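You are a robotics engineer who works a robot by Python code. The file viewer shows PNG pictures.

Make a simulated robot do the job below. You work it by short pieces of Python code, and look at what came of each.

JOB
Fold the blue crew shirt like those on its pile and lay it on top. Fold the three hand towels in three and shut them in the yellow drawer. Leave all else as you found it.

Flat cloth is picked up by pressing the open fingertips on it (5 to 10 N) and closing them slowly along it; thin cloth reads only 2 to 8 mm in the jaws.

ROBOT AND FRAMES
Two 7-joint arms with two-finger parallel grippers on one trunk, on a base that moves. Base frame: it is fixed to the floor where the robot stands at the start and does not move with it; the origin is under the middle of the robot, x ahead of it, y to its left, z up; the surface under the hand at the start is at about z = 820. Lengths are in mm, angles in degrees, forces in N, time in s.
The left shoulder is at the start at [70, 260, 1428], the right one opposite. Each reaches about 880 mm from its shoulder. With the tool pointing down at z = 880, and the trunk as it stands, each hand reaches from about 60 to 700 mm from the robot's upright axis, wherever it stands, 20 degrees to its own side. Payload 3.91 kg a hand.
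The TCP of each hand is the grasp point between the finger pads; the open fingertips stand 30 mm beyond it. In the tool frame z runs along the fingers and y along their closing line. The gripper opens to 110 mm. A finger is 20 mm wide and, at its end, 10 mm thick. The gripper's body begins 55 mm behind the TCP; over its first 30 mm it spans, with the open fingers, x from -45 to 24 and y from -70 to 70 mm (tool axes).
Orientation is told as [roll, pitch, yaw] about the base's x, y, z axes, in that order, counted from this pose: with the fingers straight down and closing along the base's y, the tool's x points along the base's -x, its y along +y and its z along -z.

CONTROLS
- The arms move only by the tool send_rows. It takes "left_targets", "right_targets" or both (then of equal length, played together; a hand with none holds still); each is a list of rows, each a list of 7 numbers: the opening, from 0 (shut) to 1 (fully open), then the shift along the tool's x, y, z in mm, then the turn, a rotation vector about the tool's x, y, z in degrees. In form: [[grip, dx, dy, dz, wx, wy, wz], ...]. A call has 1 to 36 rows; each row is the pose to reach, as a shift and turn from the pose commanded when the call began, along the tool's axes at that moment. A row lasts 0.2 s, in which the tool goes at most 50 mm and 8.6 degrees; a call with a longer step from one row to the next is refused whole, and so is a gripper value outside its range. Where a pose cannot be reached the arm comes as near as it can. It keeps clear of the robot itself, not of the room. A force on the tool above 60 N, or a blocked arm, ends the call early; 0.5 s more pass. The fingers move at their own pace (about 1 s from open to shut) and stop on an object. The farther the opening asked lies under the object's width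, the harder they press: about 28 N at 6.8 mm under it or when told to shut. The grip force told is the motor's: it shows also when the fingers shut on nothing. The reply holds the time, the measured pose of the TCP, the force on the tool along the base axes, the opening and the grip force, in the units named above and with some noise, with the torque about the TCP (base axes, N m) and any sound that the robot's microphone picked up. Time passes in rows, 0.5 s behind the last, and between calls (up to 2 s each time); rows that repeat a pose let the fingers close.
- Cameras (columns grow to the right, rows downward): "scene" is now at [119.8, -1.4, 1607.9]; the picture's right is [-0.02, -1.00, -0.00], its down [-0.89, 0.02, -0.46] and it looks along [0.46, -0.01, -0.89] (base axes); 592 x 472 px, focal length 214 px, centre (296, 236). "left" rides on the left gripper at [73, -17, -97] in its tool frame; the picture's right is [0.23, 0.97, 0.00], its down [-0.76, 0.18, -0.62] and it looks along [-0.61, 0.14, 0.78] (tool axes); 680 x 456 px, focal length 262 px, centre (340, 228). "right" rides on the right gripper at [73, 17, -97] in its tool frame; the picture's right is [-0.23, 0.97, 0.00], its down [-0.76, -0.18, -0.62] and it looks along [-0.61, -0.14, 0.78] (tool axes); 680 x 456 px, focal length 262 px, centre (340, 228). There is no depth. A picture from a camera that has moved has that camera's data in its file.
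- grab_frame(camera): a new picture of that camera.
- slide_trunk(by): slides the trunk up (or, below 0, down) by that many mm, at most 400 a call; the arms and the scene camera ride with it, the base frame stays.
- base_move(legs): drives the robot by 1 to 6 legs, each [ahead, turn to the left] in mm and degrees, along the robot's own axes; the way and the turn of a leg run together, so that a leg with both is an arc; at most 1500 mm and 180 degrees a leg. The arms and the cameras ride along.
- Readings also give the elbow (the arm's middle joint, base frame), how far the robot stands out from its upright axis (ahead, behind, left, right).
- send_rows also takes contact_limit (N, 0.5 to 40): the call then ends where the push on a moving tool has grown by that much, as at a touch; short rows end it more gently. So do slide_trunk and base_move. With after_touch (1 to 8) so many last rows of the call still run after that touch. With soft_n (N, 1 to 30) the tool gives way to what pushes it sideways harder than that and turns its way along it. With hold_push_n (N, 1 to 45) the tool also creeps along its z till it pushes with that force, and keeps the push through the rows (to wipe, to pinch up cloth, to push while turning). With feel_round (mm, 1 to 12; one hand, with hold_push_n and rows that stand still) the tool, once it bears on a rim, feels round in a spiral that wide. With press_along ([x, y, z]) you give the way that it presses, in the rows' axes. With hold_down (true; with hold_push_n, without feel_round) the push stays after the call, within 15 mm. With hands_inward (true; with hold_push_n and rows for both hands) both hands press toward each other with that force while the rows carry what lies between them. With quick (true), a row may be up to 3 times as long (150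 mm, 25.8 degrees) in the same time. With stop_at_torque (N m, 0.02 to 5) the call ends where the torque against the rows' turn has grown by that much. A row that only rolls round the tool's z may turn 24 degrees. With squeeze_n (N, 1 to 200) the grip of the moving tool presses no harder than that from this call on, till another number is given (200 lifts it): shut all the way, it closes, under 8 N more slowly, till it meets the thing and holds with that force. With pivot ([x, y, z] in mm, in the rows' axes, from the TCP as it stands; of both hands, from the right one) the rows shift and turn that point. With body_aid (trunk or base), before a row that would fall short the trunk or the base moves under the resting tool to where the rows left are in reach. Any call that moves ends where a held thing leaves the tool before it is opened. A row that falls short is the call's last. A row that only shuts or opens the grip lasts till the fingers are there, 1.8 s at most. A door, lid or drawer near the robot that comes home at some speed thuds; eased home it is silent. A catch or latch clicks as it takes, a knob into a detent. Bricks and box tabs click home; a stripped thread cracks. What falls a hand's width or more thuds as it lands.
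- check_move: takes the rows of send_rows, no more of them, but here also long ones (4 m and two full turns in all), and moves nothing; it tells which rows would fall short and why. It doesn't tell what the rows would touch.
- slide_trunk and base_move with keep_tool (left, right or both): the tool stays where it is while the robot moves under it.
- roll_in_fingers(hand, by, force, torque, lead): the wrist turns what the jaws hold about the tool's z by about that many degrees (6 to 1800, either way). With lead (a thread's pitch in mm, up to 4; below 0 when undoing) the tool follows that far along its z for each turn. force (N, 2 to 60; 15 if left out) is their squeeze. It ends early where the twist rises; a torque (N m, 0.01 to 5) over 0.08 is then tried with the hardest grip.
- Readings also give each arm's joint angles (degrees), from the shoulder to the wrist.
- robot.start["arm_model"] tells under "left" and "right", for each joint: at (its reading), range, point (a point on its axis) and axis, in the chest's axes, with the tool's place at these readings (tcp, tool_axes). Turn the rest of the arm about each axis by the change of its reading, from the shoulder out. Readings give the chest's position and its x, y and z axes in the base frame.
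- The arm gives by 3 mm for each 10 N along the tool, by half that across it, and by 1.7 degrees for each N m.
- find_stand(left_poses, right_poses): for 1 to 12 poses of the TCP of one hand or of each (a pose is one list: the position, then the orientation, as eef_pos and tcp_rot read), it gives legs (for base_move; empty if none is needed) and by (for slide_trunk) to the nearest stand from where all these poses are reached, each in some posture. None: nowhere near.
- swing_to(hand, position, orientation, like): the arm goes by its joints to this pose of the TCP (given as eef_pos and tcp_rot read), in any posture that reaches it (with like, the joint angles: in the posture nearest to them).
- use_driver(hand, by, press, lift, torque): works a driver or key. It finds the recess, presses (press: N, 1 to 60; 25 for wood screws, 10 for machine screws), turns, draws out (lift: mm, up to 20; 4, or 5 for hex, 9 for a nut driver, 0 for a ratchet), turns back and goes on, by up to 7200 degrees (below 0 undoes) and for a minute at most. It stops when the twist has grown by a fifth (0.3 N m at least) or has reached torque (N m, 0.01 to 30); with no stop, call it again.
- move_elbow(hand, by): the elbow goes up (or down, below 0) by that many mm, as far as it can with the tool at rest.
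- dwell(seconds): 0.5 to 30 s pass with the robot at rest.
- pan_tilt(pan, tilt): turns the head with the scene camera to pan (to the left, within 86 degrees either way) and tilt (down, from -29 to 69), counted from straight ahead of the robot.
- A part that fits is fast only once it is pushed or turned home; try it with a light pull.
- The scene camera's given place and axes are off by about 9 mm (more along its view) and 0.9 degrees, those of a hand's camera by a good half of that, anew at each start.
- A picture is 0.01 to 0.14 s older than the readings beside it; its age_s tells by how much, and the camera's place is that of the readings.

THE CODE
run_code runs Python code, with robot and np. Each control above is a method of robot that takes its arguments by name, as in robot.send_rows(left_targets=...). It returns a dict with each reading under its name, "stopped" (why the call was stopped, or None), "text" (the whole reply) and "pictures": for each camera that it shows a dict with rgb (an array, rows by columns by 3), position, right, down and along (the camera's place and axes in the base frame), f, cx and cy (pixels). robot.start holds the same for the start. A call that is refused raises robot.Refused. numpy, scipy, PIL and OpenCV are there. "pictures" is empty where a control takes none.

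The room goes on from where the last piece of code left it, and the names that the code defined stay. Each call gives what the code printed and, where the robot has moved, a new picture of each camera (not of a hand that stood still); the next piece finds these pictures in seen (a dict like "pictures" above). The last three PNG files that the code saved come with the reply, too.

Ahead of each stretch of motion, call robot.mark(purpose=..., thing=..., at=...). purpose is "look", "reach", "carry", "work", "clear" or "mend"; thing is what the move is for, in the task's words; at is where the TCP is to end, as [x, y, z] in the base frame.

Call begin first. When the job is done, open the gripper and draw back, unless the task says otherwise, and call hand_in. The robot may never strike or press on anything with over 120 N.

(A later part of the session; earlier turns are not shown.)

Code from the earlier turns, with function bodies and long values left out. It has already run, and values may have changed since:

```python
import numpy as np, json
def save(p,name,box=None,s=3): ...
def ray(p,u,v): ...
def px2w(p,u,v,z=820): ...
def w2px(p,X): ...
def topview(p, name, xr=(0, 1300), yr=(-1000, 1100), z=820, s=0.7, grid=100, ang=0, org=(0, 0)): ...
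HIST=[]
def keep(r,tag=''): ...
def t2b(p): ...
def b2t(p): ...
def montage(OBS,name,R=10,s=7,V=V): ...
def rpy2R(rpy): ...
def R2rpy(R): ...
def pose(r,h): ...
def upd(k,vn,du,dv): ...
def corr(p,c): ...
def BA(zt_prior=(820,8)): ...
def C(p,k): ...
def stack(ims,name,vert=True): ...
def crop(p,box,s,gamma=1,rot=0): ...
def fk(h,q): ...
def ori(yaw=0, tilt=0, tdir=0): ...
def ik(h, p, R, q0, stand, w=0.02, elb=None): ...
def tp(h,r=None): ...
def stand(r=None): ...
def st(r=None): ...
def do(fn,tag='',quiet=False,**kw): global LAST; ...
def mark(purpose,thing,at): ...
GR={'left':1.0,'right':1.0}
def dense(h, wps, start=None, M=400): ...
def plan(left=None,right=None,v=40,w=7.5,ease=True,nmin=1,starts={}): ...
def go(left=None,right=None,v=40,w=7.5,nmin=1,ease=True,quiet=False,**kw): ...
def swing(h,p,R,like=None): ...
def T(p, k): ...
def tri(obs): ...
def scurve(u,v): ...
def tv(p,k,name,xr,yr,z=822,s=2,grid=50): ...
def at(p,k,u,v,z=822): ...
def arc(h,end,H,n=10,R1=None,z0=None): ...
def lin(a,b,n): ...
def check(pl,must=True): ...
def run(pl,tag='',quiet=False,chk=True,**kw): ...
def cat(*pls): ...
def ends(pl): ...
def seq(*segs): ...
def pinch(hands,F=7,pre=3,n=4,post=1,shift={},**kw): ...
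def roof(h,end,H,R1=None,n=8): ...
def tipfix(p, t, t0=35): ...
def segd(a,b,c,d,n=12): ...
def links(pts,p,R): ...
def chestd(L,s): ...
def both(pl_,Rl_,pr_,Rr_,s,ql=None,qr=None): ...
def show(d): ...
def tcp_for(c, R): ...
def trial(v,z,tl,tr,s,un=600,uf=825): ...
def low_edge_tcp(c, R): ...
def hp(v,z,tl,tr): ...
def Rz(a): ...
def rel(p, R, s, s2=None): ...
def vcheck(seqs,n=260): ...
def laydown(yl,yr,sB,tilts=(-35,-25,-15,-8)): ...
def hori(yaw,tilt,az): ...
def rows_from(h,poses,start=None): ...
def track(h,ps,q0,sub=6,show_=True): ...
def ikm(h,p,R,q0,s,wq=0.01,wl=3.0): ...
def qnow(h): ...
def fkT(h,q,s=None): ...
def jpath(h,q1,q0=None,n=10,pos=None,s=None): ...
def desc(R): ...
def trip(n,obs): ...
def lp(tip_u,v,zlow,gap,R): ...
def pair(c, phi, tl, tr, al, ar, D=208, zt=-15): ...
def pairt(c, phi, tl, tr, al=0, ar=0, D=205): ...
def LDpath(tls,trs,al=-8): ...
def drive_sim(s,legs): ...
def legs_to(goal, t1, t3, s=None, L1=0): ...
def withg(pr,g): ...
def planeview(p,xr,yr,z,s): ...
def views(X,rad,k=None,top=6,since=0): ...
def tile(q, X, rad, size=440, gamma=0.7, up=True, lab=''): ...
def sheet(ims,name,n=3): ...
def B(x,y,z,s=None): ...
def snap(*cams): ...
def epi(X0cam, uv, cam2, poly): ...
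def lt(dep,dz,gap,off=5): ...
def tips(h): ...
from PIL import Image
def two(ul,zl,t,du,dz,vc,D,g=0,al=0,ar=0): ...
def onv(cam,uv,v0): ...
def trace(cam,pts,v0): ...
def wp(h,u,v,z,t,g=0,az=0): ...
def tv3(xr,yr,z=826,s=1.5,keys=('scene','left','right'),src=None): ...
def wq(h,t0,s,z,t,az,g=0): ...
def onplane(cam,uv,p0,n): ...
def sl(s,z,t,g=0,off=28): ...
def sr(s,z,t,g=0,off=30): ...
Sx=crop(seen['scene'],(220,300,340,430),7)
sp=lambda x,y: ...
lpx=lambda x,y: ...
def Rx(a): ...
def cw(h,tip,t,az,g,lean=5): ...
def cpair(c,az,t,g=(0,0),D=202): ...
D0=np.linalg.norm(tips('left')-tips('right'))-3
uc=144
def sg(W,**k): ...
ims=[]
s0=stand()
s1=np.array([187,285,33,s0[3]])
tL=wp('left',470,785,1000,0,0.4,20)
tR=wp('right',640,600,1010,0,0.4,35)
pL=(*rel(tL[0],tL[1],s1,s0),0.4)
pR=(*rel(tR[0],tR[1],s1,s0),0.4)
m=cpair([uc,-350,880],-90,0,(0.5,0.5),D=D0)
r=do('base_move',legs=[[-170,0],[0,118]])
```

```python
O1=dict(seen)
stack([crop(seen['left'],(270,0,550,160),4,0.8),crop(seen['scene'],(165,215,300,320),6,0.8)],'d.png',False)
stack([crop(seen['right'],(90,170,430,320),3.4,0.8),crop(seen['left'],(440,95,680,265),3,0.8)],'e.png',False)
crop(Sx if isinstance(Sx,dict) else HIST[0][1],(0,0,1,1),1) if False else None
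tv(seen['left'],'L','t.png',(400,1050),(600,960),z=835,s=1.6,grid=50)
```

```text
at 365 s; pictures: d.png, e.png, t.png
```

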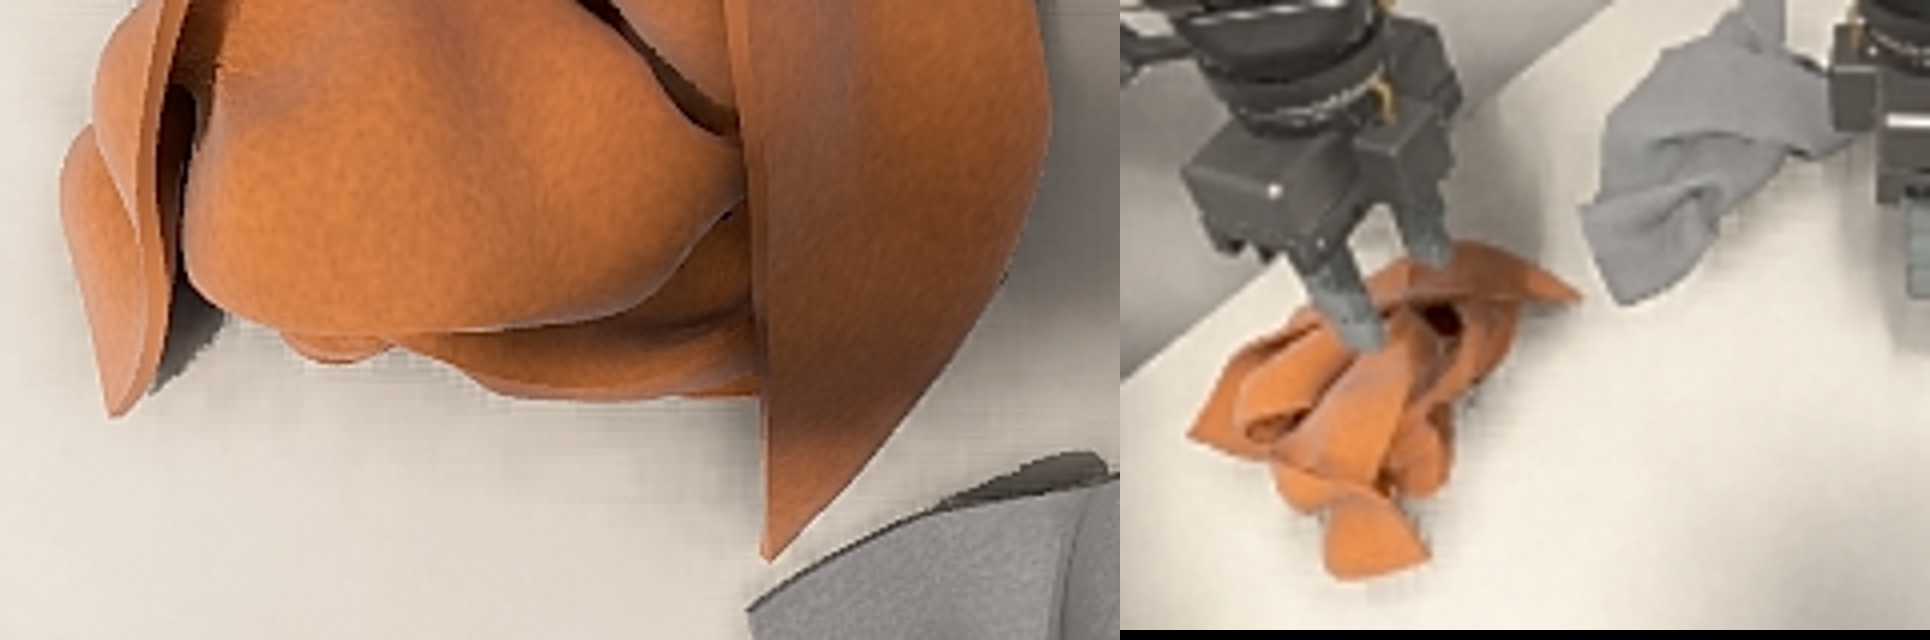

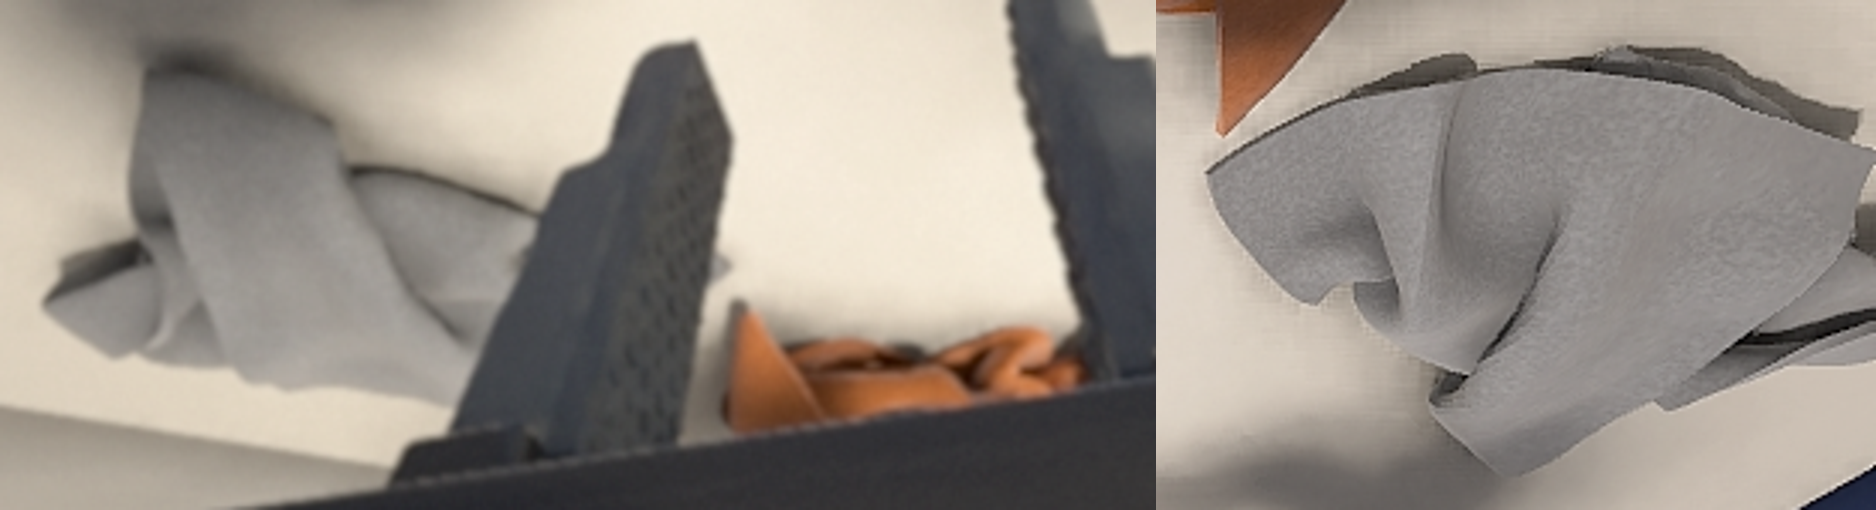

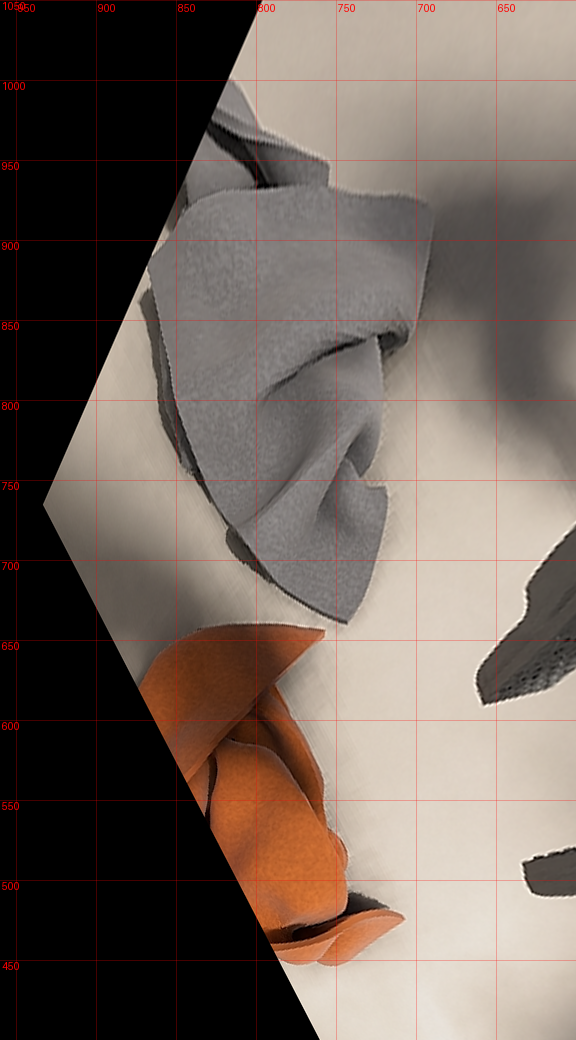

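```python
cands=[]
for k,v in list(globals().items()):
    if isinstance(v,dict) and 'rgb' in v and 'position' in v: cands.append((k,v))
for i,(tag,r_) in enumerate(HIST):
    for k,v in r_.get('pictures',{}).items(): cands.append(('H%d%s'%(i,k),v))
X=t2b(np.array([560,820,850.]))
out=[]
for k,v in cands:
    try:
        vv={a:np.array(v[a]) if a in('position','right','down','along') else v[a] for a in v}
        for XX,fr in ((X,'b'),(np.array([560,820,850.]),'t')):
            uv,zc=w2px(vv,XX)
            if zc>0 and 20<uv[0]<vv['rgb'].shape[1]-20 and 20<uv[1]<vv['rgb'].shape[0]-20:
                pa=vv['rgb'][int(uv[1])-4:int(uv[1])+5,int(uv[0])-4:int(uv[0])+5].reshape(-1,3).mean(0)
                if pa[0]>1.35*pa[1] and pa[1]>1.2*pa[2]: out.append((round(float(zc)/vv['f'],2),k,fr,uv.round(),vv))
    except Exception as ex: pass
out.sort(key=lambda t:t[0]); print([(o[0],o[1],o[2]) for o in out])
ims=[]
for o in out[:6]:
    h=170/o[0]; ims.append(crop(o[4],(int(o[3][0]-h),int(o[3][1]-h),int(o[3][0]+h),int(o[3][1]+h)),300/h,0.8))
stack([Image.fromarray(np.hstack([np.array(i.resize((600,600))) for i in ims[j:j+3]])) for j in range(0,len(ims),3)],'d.png',True)
```

```text
[(1.63, 'L0', 'b'), (1.63, 'H0left', 'b'), (2.0, 'L1', 'b'), (3.25, 'Sc', 't'), (3.49, 'S3', 'b'), (4.57, 'S0', 'b'), (4.57, 'H0scene', 'b'), (4.83, 'SL', 'b'), (4.83, 'H4scene', 'b'), (4.91, 'S1c', 't'), (4.97, 'S1', 'b'), (4.97, 'H7scene', 'b')]
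at 365 s; pictures: d.png
```

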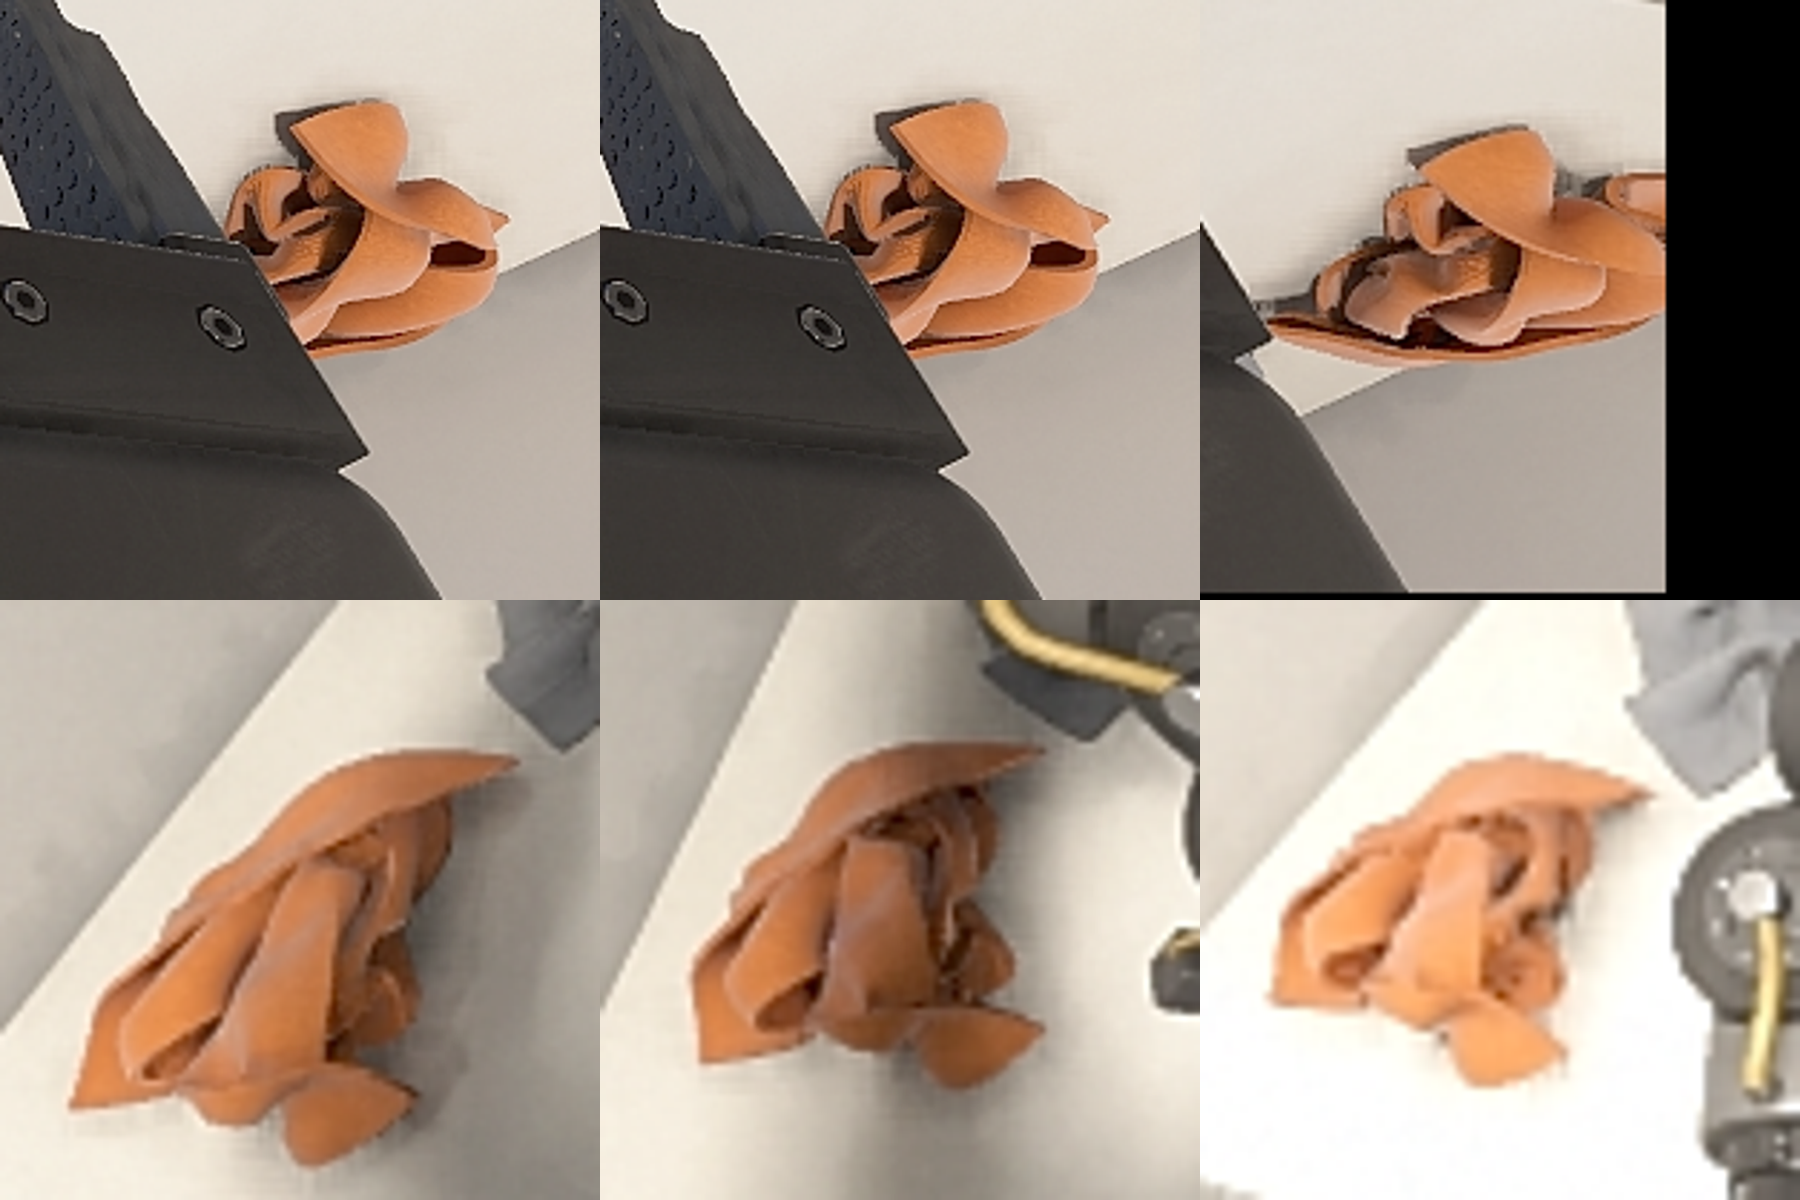

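```python
S,L,R_=T(O1['scene'],'S'),T(O1['left'],'L'),T(O1['right'],'R')
Bo=trip('B',[(L,(462,140)),(R_,(307,258.5)),(S,(241.8,264.7))])
Ao=trip('A',[(L,(298.5,104)),(S,(216.8,308.3))])
print('C',px2w(S,176.3,287.7,824).round())
stack([crop(O1['right'],(295,250,355,300),14,0.8),crop(O1['left'],(440,0,550,150),4.66,0.8)],'d.png',False)
for uv in ((460.5,110),(459,80),(457,50),(454,20)):
    print('upper',uv,epi(L,uv,R_,[(307,258.5),(315,268),(324,281),(333,292)]))
for uv in ((480,122),(500,98),(518,73),(529,45)):
    print('lower',uv,epi(L,uv,R_,[(307,258.5),(304.5,270),(304,285),(305,297)]))
```

```text
B [658.2 758.7 828.7] [[0.1, -2.2], [0.7, 1.7], [1.3, 0.0]]
A [476.6 706.8 830.8] [[-0.3, -0.3], [0.1, -0.1]]
C [459. 891. 824.]
upper (460.5, 110) (array([629.69010951, 780.85705875, 839.00391809]), np.float64(0.017730453090431884))
upper (459, 80) (array([604.26943996, 800.62183782, 848.9837904 ]), np.float64(0.02610688445660245))
upper (457, 50) (array([592.82167432, 819.60953199, 830.46782301]), np.float64(3.4801770239680585))
upper (454, 20) (array([580.85490987, 838.46895675, 810.5826661 ]), np.float64(7.219591963147606))
lower (480, 122) (array([658.37923332, 781.25194601, 836.79817159]), np.float64(0.02994954962764255))
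lower (500, 98) (array([652.38272953, 807.44927259, 847.21583498]), np.float64(0.06380613899590855))
lower (518, 73) (array([648.46417516, 830.08481112, 850.26035247]), np.float64(1.5209567441779432))
lower (529, 45) (array([647.45301508, 852.56777162, 835.63046753]), np.float64(2.674140638669613))
at 365 s; pictures: d.png
```

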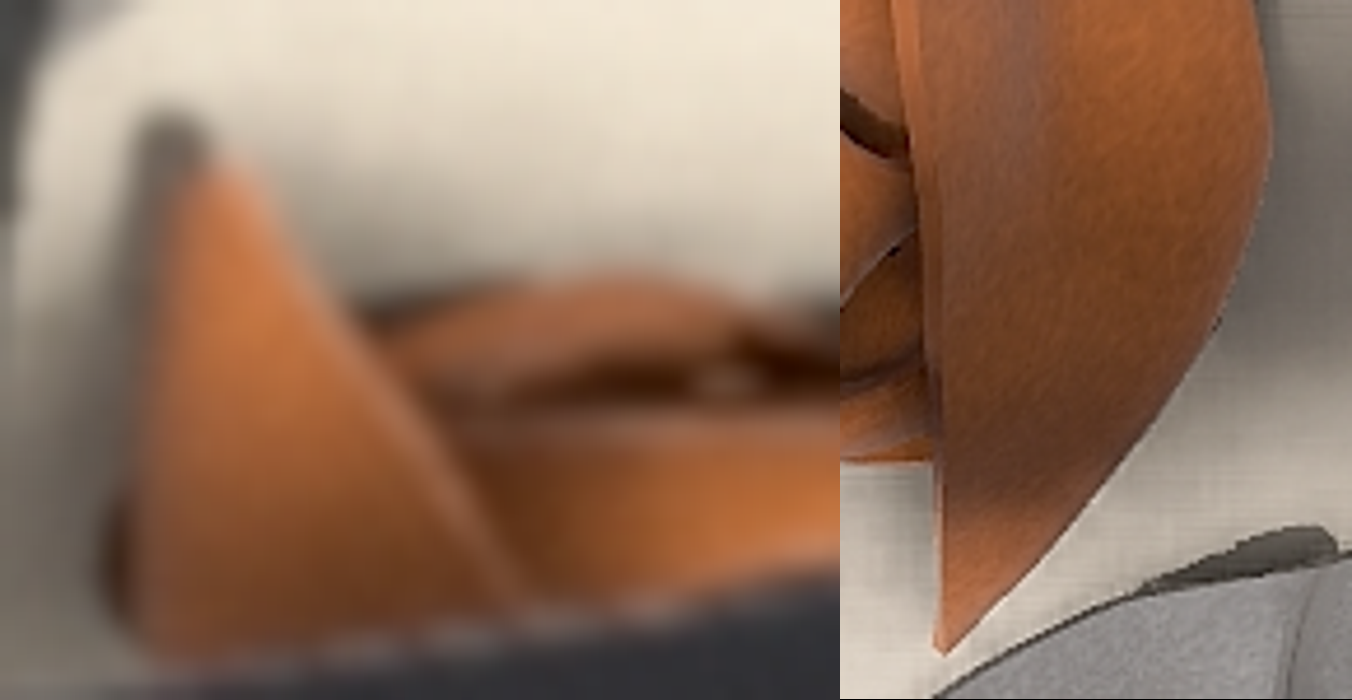

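```python
s0=stand(); s1=np.array([s0[0],s0[1],68,s0[3]])
gB=np.array([645,782,0.])
print(vcheck({'right':[(*wp('right',560,775,940,0,0.4,26)[:2],s1),(*wp('right',645,782,870,0,0.4,24)[:2],s1),(*wp('right',645,782,822,0,0.4,24)[:2],s1)]}))
```

```text
every row is in reach
True
at 365 s; pictures: scene
```

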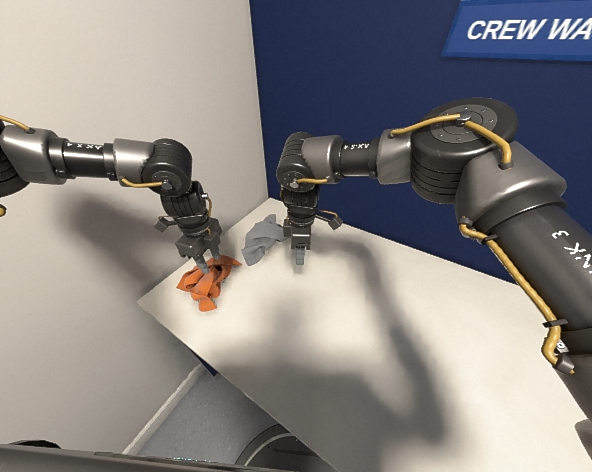

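```python
mark('reach','orange hand towel',[645,782,900])
r=do('base_move',legs=[[0,41.3]])
r=go(right=[wp('right',560,778,965,0,0.38,40),wp('right',643,781,885,0,0.38,24)],v=40)
```

```text
t 367.3 stopped None stand [ 189.7  247.    68.7 1268.1]
  left [ 125.8  816.8 1029.3] [ -0.    0.1 -34.2] F [-0.4 -0.1 -0.3] gap 43.6 gf 0.1 elb [ -97.  768. 1364.] q [110.0, 35.0, -116.0, 108.0, -71.0, 10.0, 58.0]
  right [ 373.9  767.2 1040. ] [  0.   -0.3 161. ] F [ 0.2  0.2 -0.4] gap 44.9 gf 0.1 elb [ 519.  580. 1361.] q [106.0, -7.0, -113.0, 73.0, -70.0, 22.0, 79.0]
   stops so far: 1
check n=10: every row is in reach
t 369.8 stopped None stand [ 188.4  246.9   68.7 1268.1]
  left [ 124.7  816.8 1029.3] [  0.1   0.1 -34.2] F [-0.6  0.2 -0.2] gap 43.6 gf 0.1 elb [ -97.  768. 1364.] q [110.0, 35.0, -116.0, 108.0, -71.0, 10.0, 58.0]
  right [642.4 780.8 915.2] [ -0.   -0.1 114. ] F [-0.2 -0.2 -0.2] gap 41.9 gf 0.1 elb [ 637.  551. 1255.] q [90.0, 11.0, -120.0, 49.0, -66.0, 19.0, 87.0]
   right joints allow a turn about the tool's z of: [100.0, -280.0] | stops so far: 1
at 370 s; pictures: scene, right, left
```

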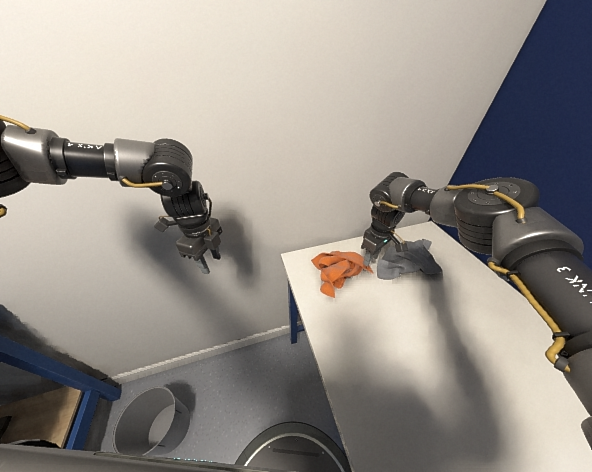

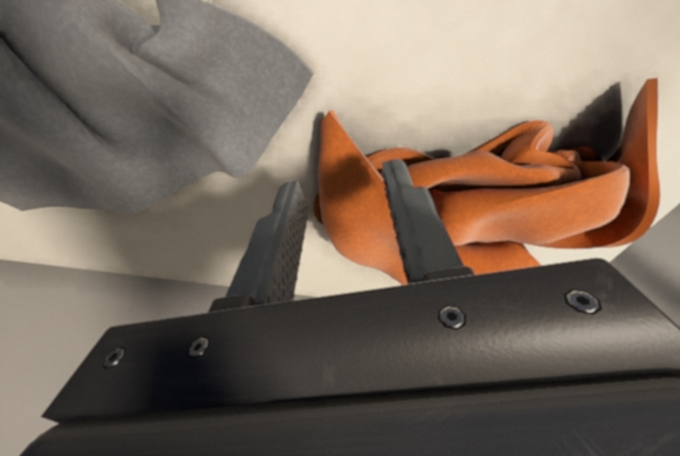

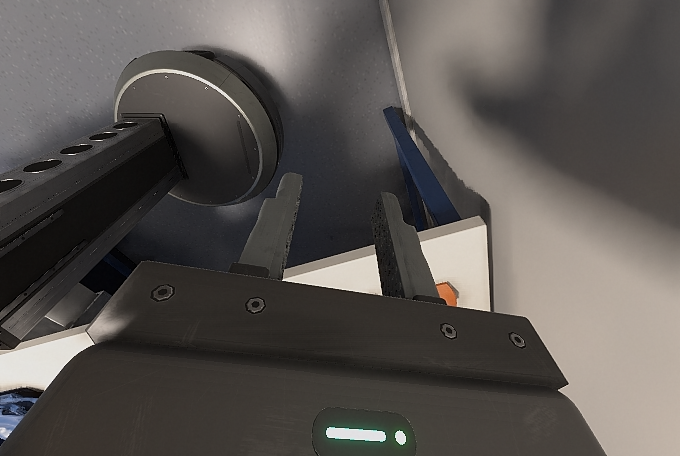

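```python
O2=dict(seen); R2=T(seen['right'],'R'); L=T(O1['left'],'L')
Bo=trip('B',[(L,(462,140)),(R2,(331,111))])
for uv in ((460.5,110),(459,80),(457,50)):
    print('upper',uv,epi(L,uv,R2,[(331,111),(350,136),(372,163),(390,185),(410,215)]))
for uv in ((480,122),(500,98),(518,73),(529,45)):
    print('lower',uv,epi(L,uv,R2,[(329,111),(323,120),(320,160),(318,200),(325,230)]))
Pg=trip('grey P',[(L,(457,152.5)),(R2,(312,73))])
from PIL import ImageDraw
def drawfing(raw,k,pose,gap,box,s,gamma=0.8):
    cam=T(raw,k); im=crop(raw,box,s,gamma); d=ImageDraw.Draw(im); p,R=pose[0],pose[1]
    for sg in (1,-1):
        pts=[p+R@np.array([x,sg*(gap/2+y),30]) for x,y in ((-10,0),(10,0),(10,10),(-10,10),(-10,0))]
        q=[tuple((w2px(cam,X)[0]-box[:2])*s) for X in pts]; d.line(q,fill=(0,255,0),width=2)
    return im
ps=wp('right',647,780,824,0,0.38,20)
stack([drawfing(seen['right'],'R',ps,42,(250,50,470,270),4),drawfing(O1['left'],'L',ps,42,(400,20,560,180),5.5)],'d.png',False)
```

```text
B [654.7 756.9 836.7] [[-0.7, 0.3], [-0.8, 1.0]]
upper (460.5, 110) (array([614.06051426, 781.57849192, 869.69756604]), np.float64(0.05470655326271959))
upper (459, 80) (array([595.4169618 , 799.6829896 , 869.26330578]), np.float64(0.12459417963833479))
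upper (457, 50) (array([586.48059859, 817.77976569, 847.55713514]), np.float64(5.1128827572990705))
lower (480, 122) (array([656.96650006, 781.30337555, 839.13860618]), np.float64(0.14902692034925355))
lower (500, 98) (array([654.35982423, 807.67898235, 843.94605289]), np.float64(0.09860512742446448))
lower (518, 73) (array([647.35210757, 829.8012269 , 852.12249802]), np.float64(0.12275761366880368))
lower (529, 45) (array([646.26608446, 852.1018313 , 837.73516032]), np.float64(4.938341787406942))
grey P [669.2 741.2 822.1] [[-0.3, 0.2], [-0.4, 0.6]]
at 370 s; pictures: d.png
```

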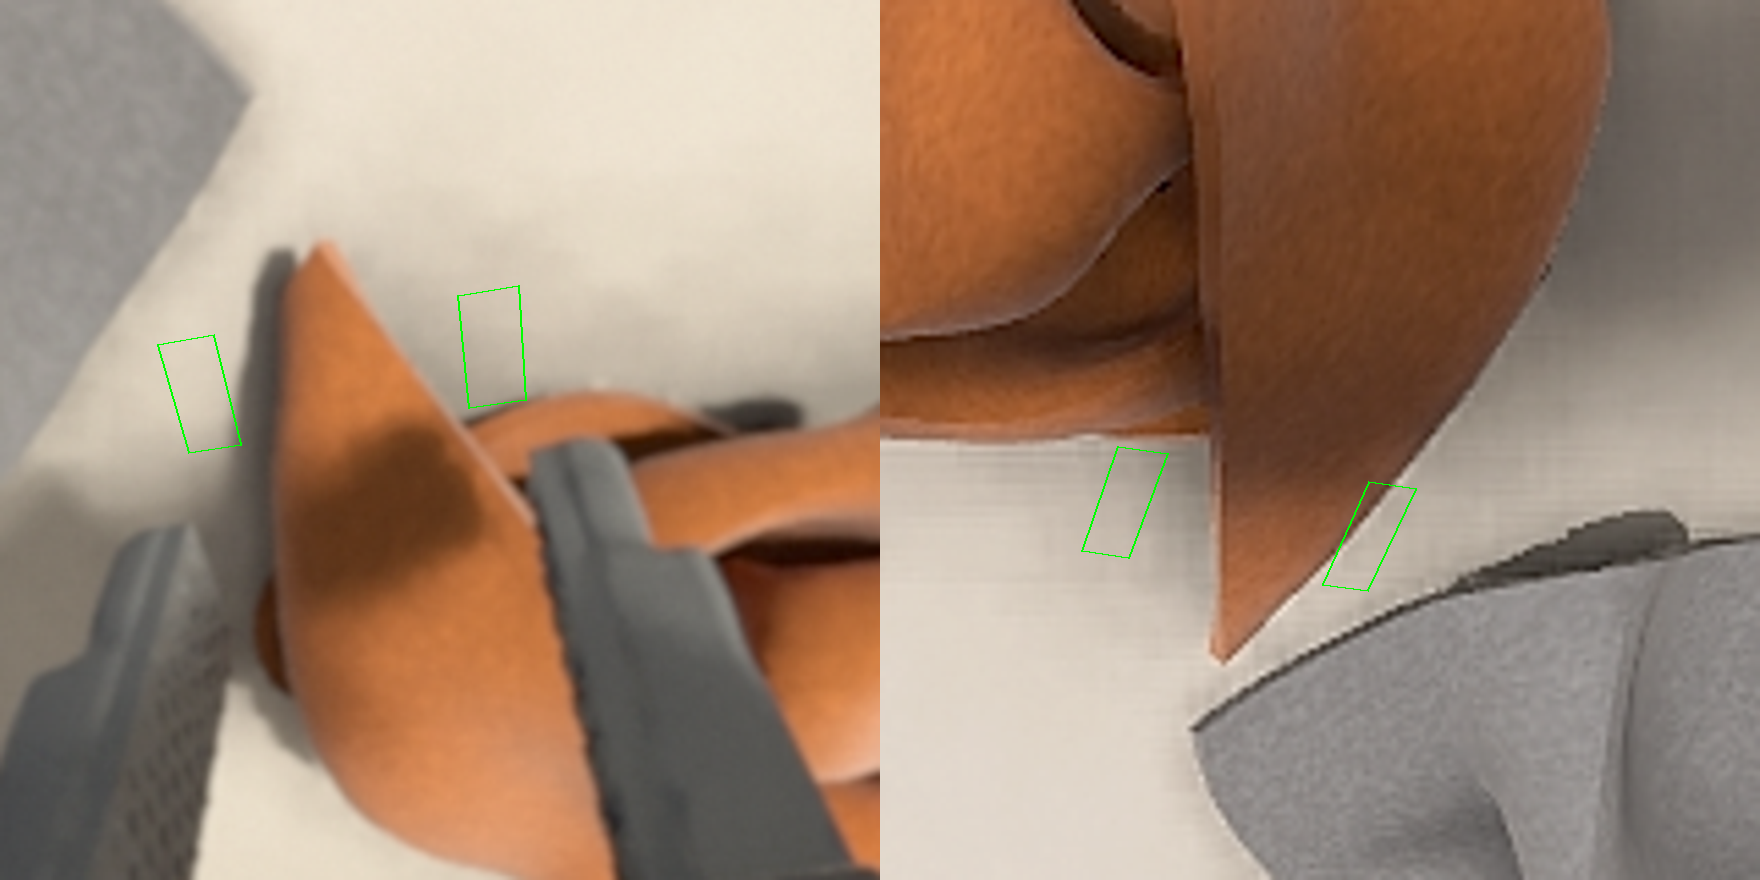

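```python
RB=Rz(30)@Rx(30)@ori(90,0,0); wv=Rz(30)@[0,1,0]
tipB=np.array([655,757,0.])+wv*26+[0,0,829]
pB=tcp_for(tipB,RB)
mark('reach','orange hand towel',pB)
pl=seq(dict(right=[(pB-RB[:,2]*50+[0,0,5],RB,0.43)],v=30,w=8),dict(right=[(pB,RB,0.43)],v=15))
r=run(pl)
r=do('send_rows',right_targets=[[0.3,0,0,0,0,0,0],[0.15,0,0,0,0,0,0],[0,0,0,0,0,0,0],[0,0,0,0,0,0,0]]); GR['right']=0
```

```text
check n=11: every row is in reach
t 372.3 stopped None stand [ 188.7  247.1   68.7 1268.2]
  left [ 125.   816.9 1029.2] [ -0.    0.1 -34.2] F [-0.  -0.2  0. ] gap 43.6 gf 0.1 elb [ -97.  768. 1364.] q [110.0, 35.0, -116.0, 108.0, -71.0, 10.0, 58.0]
  right [649.3 766.5 854.6] [ -0.1 -29.9 120.1] F [ 0.2  0.4 -0.6] gap 45.9 gf 0.1 elb [ 752.  445. 1194.] q [79.0, 35.0, -109.0, 74.0, -33.0, 4.0, 79.0]
   right joints allow a turn about the tool's z of: [360.0, -270.0] | stops so far: 1
t 374.7 stopped None stand [ 188.5  247.    68.7 1268.2]
  left [ 124.9  816.8 1029.2] [ -0.    0.1 -34.2] F [ 0.2 -0.2  0. ] gap 43.6 gf 0.1 elb [ -97.  768. 1364.] q [110.0, 35.0, -116.0, 108.0, -71.0, 10.0, 58.0]
  right [649.5 766.4 855.4] [ -0.2 -29.9 120.1] F [ 0.1  0.4 -0.6] gap 3.5 gf 28.5 elb [ 752.  445. 1195.] q [79.0, 35.0, -109.0, 74.0, -34.0, 4.0, 79.0]
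   right joints allow a turn about the tool's z of: [360.0, -270.0] | stops so far: 1
at 375 s; pictures: scene, right
```

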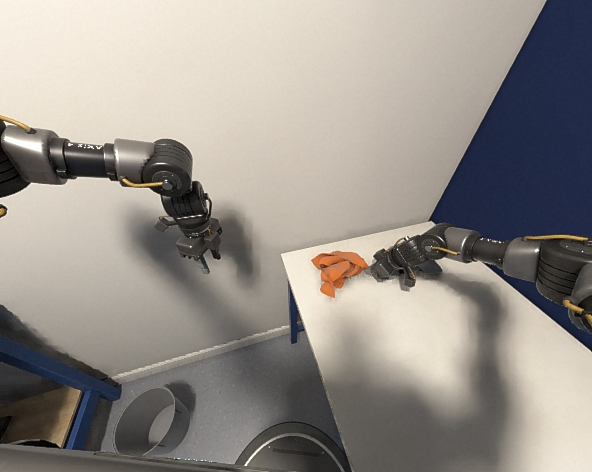

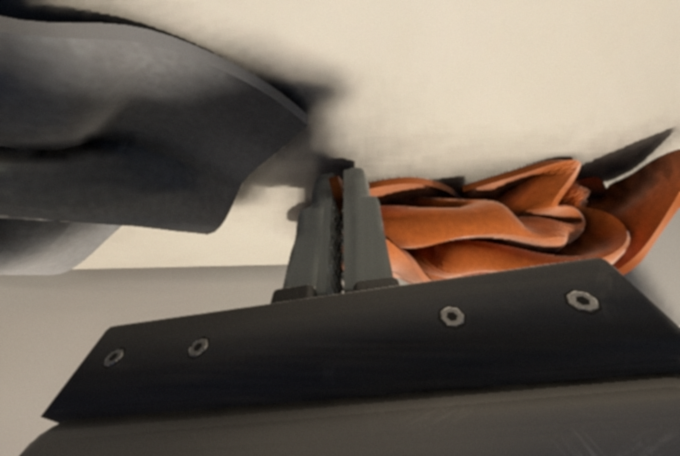

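```python
R1=Rz(25)@Rx(25)@ori(90,0,0); R2_=Rz(25)@Rx(22)@ori(90,0,0)
W=[(tcp_for([632,740,862],R1),R1,0),(tcp_for([615,660,880],R1),R1,0),(tcp_for([605,555,885],R2_),R2_,0)]
mark('carry','orange hand towel',[695,125,910])
r=go(right=W,v=35)
r=do('base_move',legs=[[0,-50]])
```

```text
check n=9: every row is in reach
t 376.9 stopped None stand [ 188.5  247.2   68.7 1269.4]
  left [ 124.9  816.9 1029.2] [ -0.    0.1 -34.2] F [-0.6  0.1 -0.2] gap 43.6 gf 0.0 elb [ -97.  768. 1364.] q [109.0, 35.0, -116.0, 108.0, -71.0, 10.0, 58.0]
  right [610.1 544.7 913.4] [  0.  -21.9 115.2] F [ 0.2  0.5 -0.8] gap 3.5 gf 27.9 elb [ 823.  313. 1245.] q [87.0, 58.0, -113.0, 127.0, -47.0, -22.0, 102.0]
   right joints allow a turn about the tool's z of: [70.0, -270.0] | stops so far: 1
t 379.9 stopped None stand [ 188.7  247.6   18.9 1269.2]
  left [ 582.7  664.1 1028.7] [  0.    0.1 -83.9] F [-0.4  0.5  0.1] gap 43.6 gf 0.1 elb [ 403.  800. 1364.] q [109.0, 35.0, -116.0, 108.0, -71.0, 10.0, 58.0]
  right [688.  118.8 913.5] [  0.  -21.9  65.3] F [ 0.3  0.2 -0.7] gap 3.4 gf 27.5 elb [ 649. -194. 1244.] q [87.0, 58.0, -113.0, 127.0, -47.0, -22.0, 102.0]
   stops so far: 1
at 380 s; pictures: scene, right, left
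```

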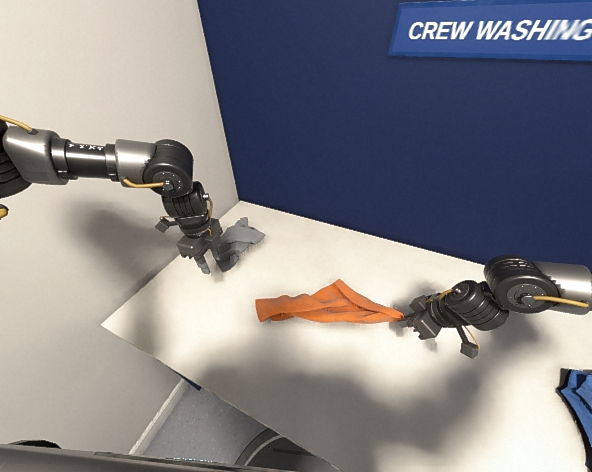

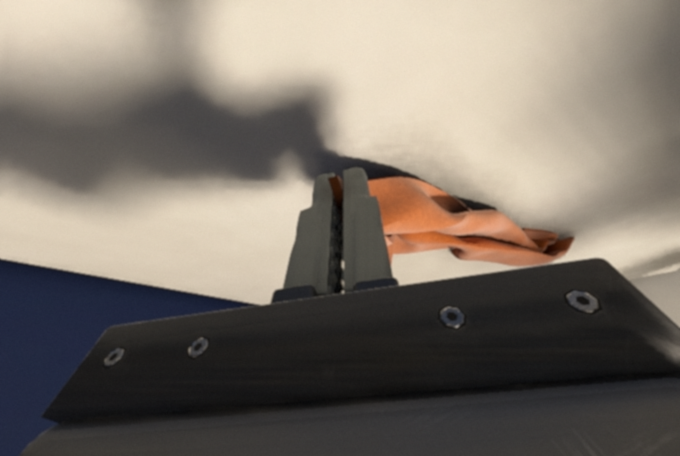

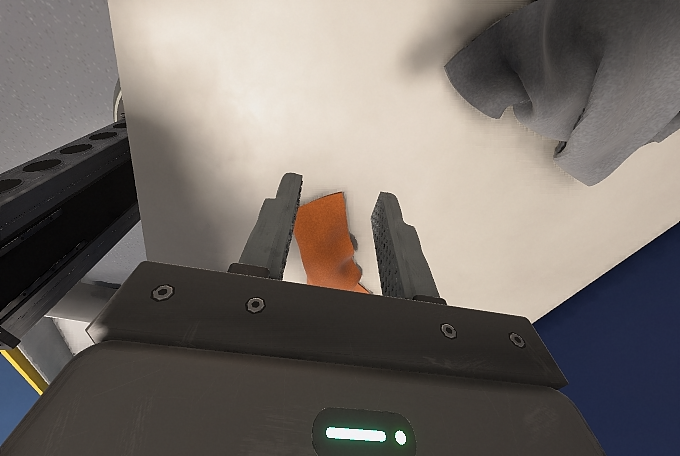

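```python
O3=dict(seen)
tv(seen['scene'],'S','t.png',(480,880),(80,620),z=828,s=2.6,grid=50)
stack([crop(seen['scene'],(245,265,415,335),9,0.9),crop(seen['right'],(350,150,590,280),6.4,0.9)],'d.png',True)
S=T(seen['scene'],'S'); X=px2w(S,339,278.5,826); print(X,np.linalg.norm(X-tips('right')),tips('right'))
```

```text
[812.59454999 332.32604581 826.        ] 243.51968052844055 [692.70874966 128.93153282 885.66491238]
at 380 s; pictures: t.png, d.png
```

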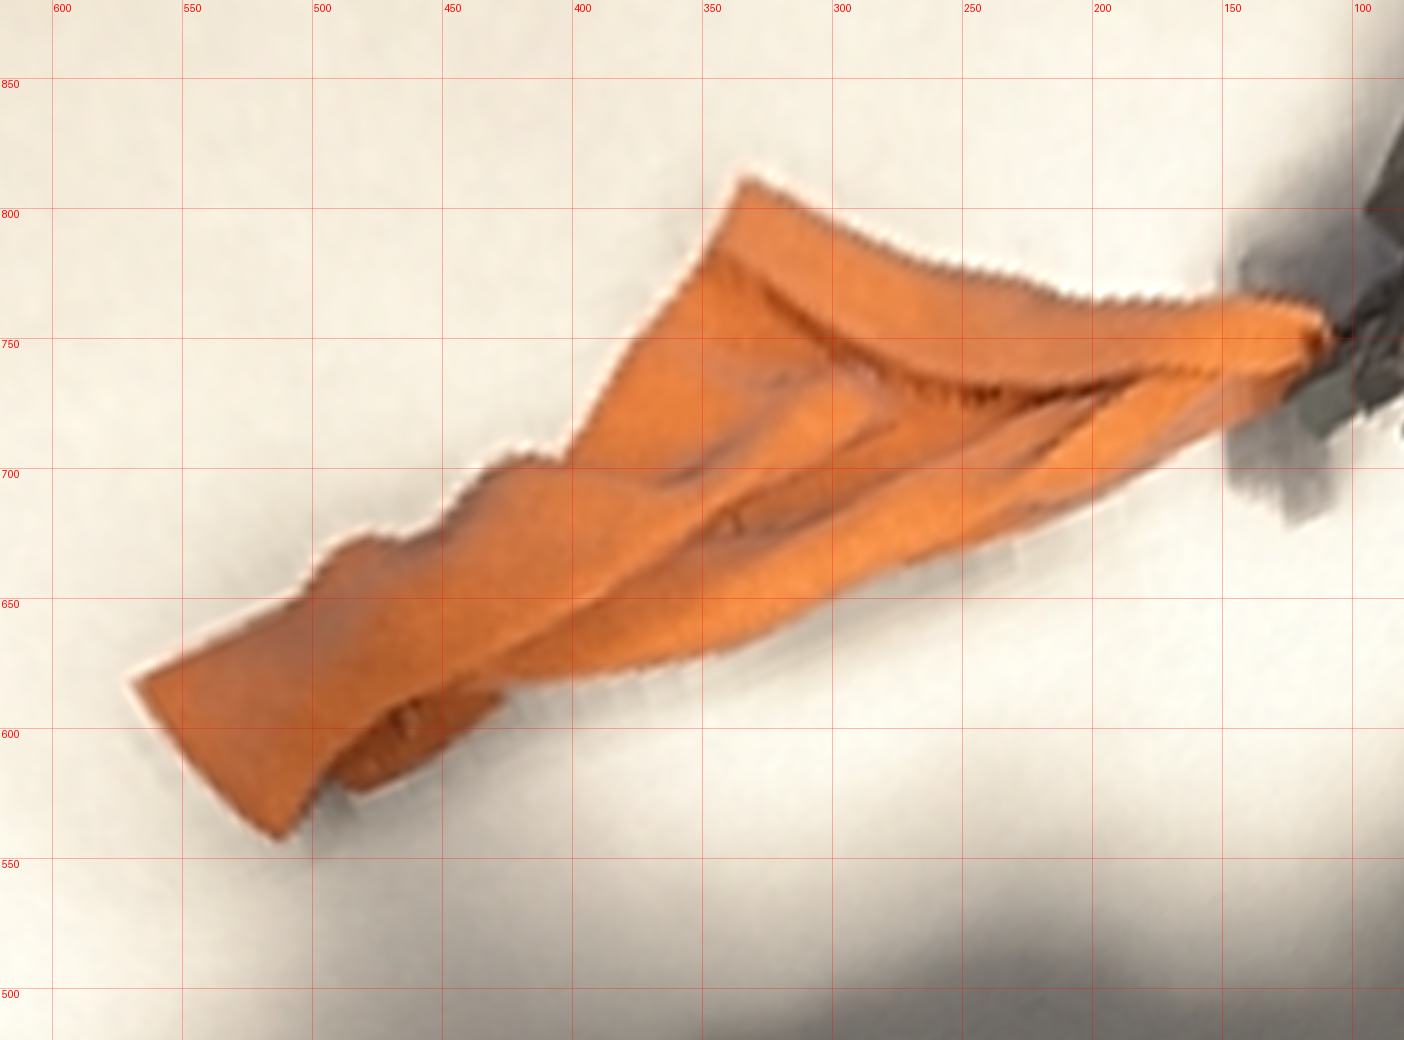

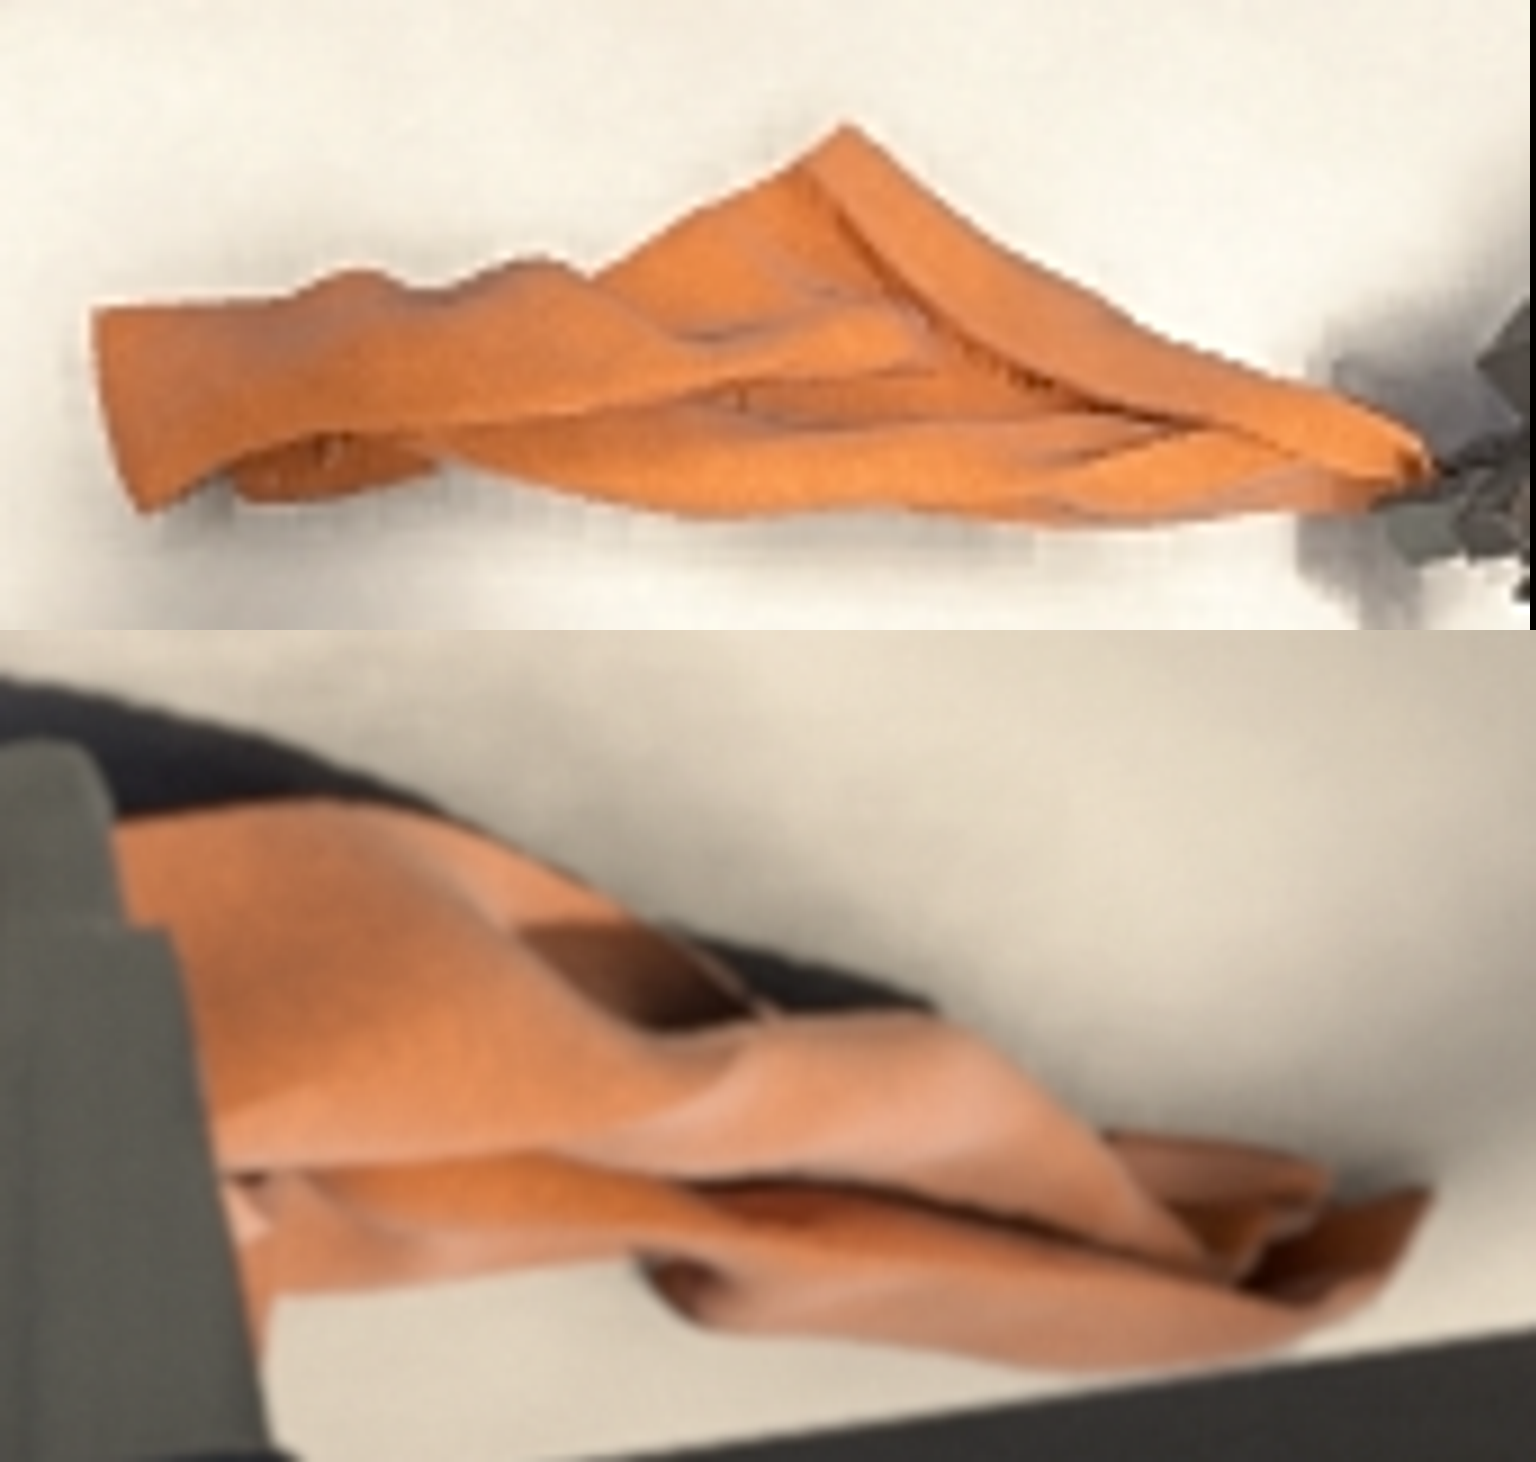

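```python
mark('reach','orange hand towel',[790,345,915])
r=do('base_move',legs=[[0,-19]],keep_tool='right')
r=go(left=[wp('left',775,400,940,0,0.42,-20),wp('left',790,345,890,0,0.42,-30)],v=40)
```

```text
t 383.6 stopped None stand [ 188.8  247.1    0.2 1268.8]
  left [ 696.1  514.5 1028.4] [   0.     0.1 -102.9] F [-0.3  0.8 -0.1] gap 43.6 gf 0.0 elb [ 570.  703. 1362.] q [109.0, 35.0, -116.0, 108.0, -72.0, 10.0, 58.0]
  right [688.7 120.5 913.6] [  0.  -21.6  65.3] F [ 0.2 -0.2 -0.5] gap 3.5 gf 27.8 elb [ 597. -183. 1241.] q [87.0, 31.0, -110.0, 109.0, -49.0, -13.0, 98.0]
   stops so far: 1
check n=7: every row is in reach
t 385.4 stopped None stand [ 188.6  247.3    0.2 1266.7]
  left [789.8 345.4 919.7] [  -0.2    0.  -120. ] F [-0.1  0.3  0. ] gap 46.6 gf 0.0 elb [ 637.  503. 1280.] q [94.0, 3.0, -121.0, 68.0, -63.0, 16.0, 37.0]
  right [688.8 120.6 913.8] [  0.  -21.6  65.3] F [ 0.3  0.1 -0.5] gap 3.5 gf 28.3 elb [ 597. -184. 1241.] q [87.0, 31.0, -109.0, 110.0, -49.0, -13.0, 98.0]
   left joints allow a turn about the tool's z of: [220.0, -150.0] | stops so far: 1
at 385 s; pictures: scene, left
```

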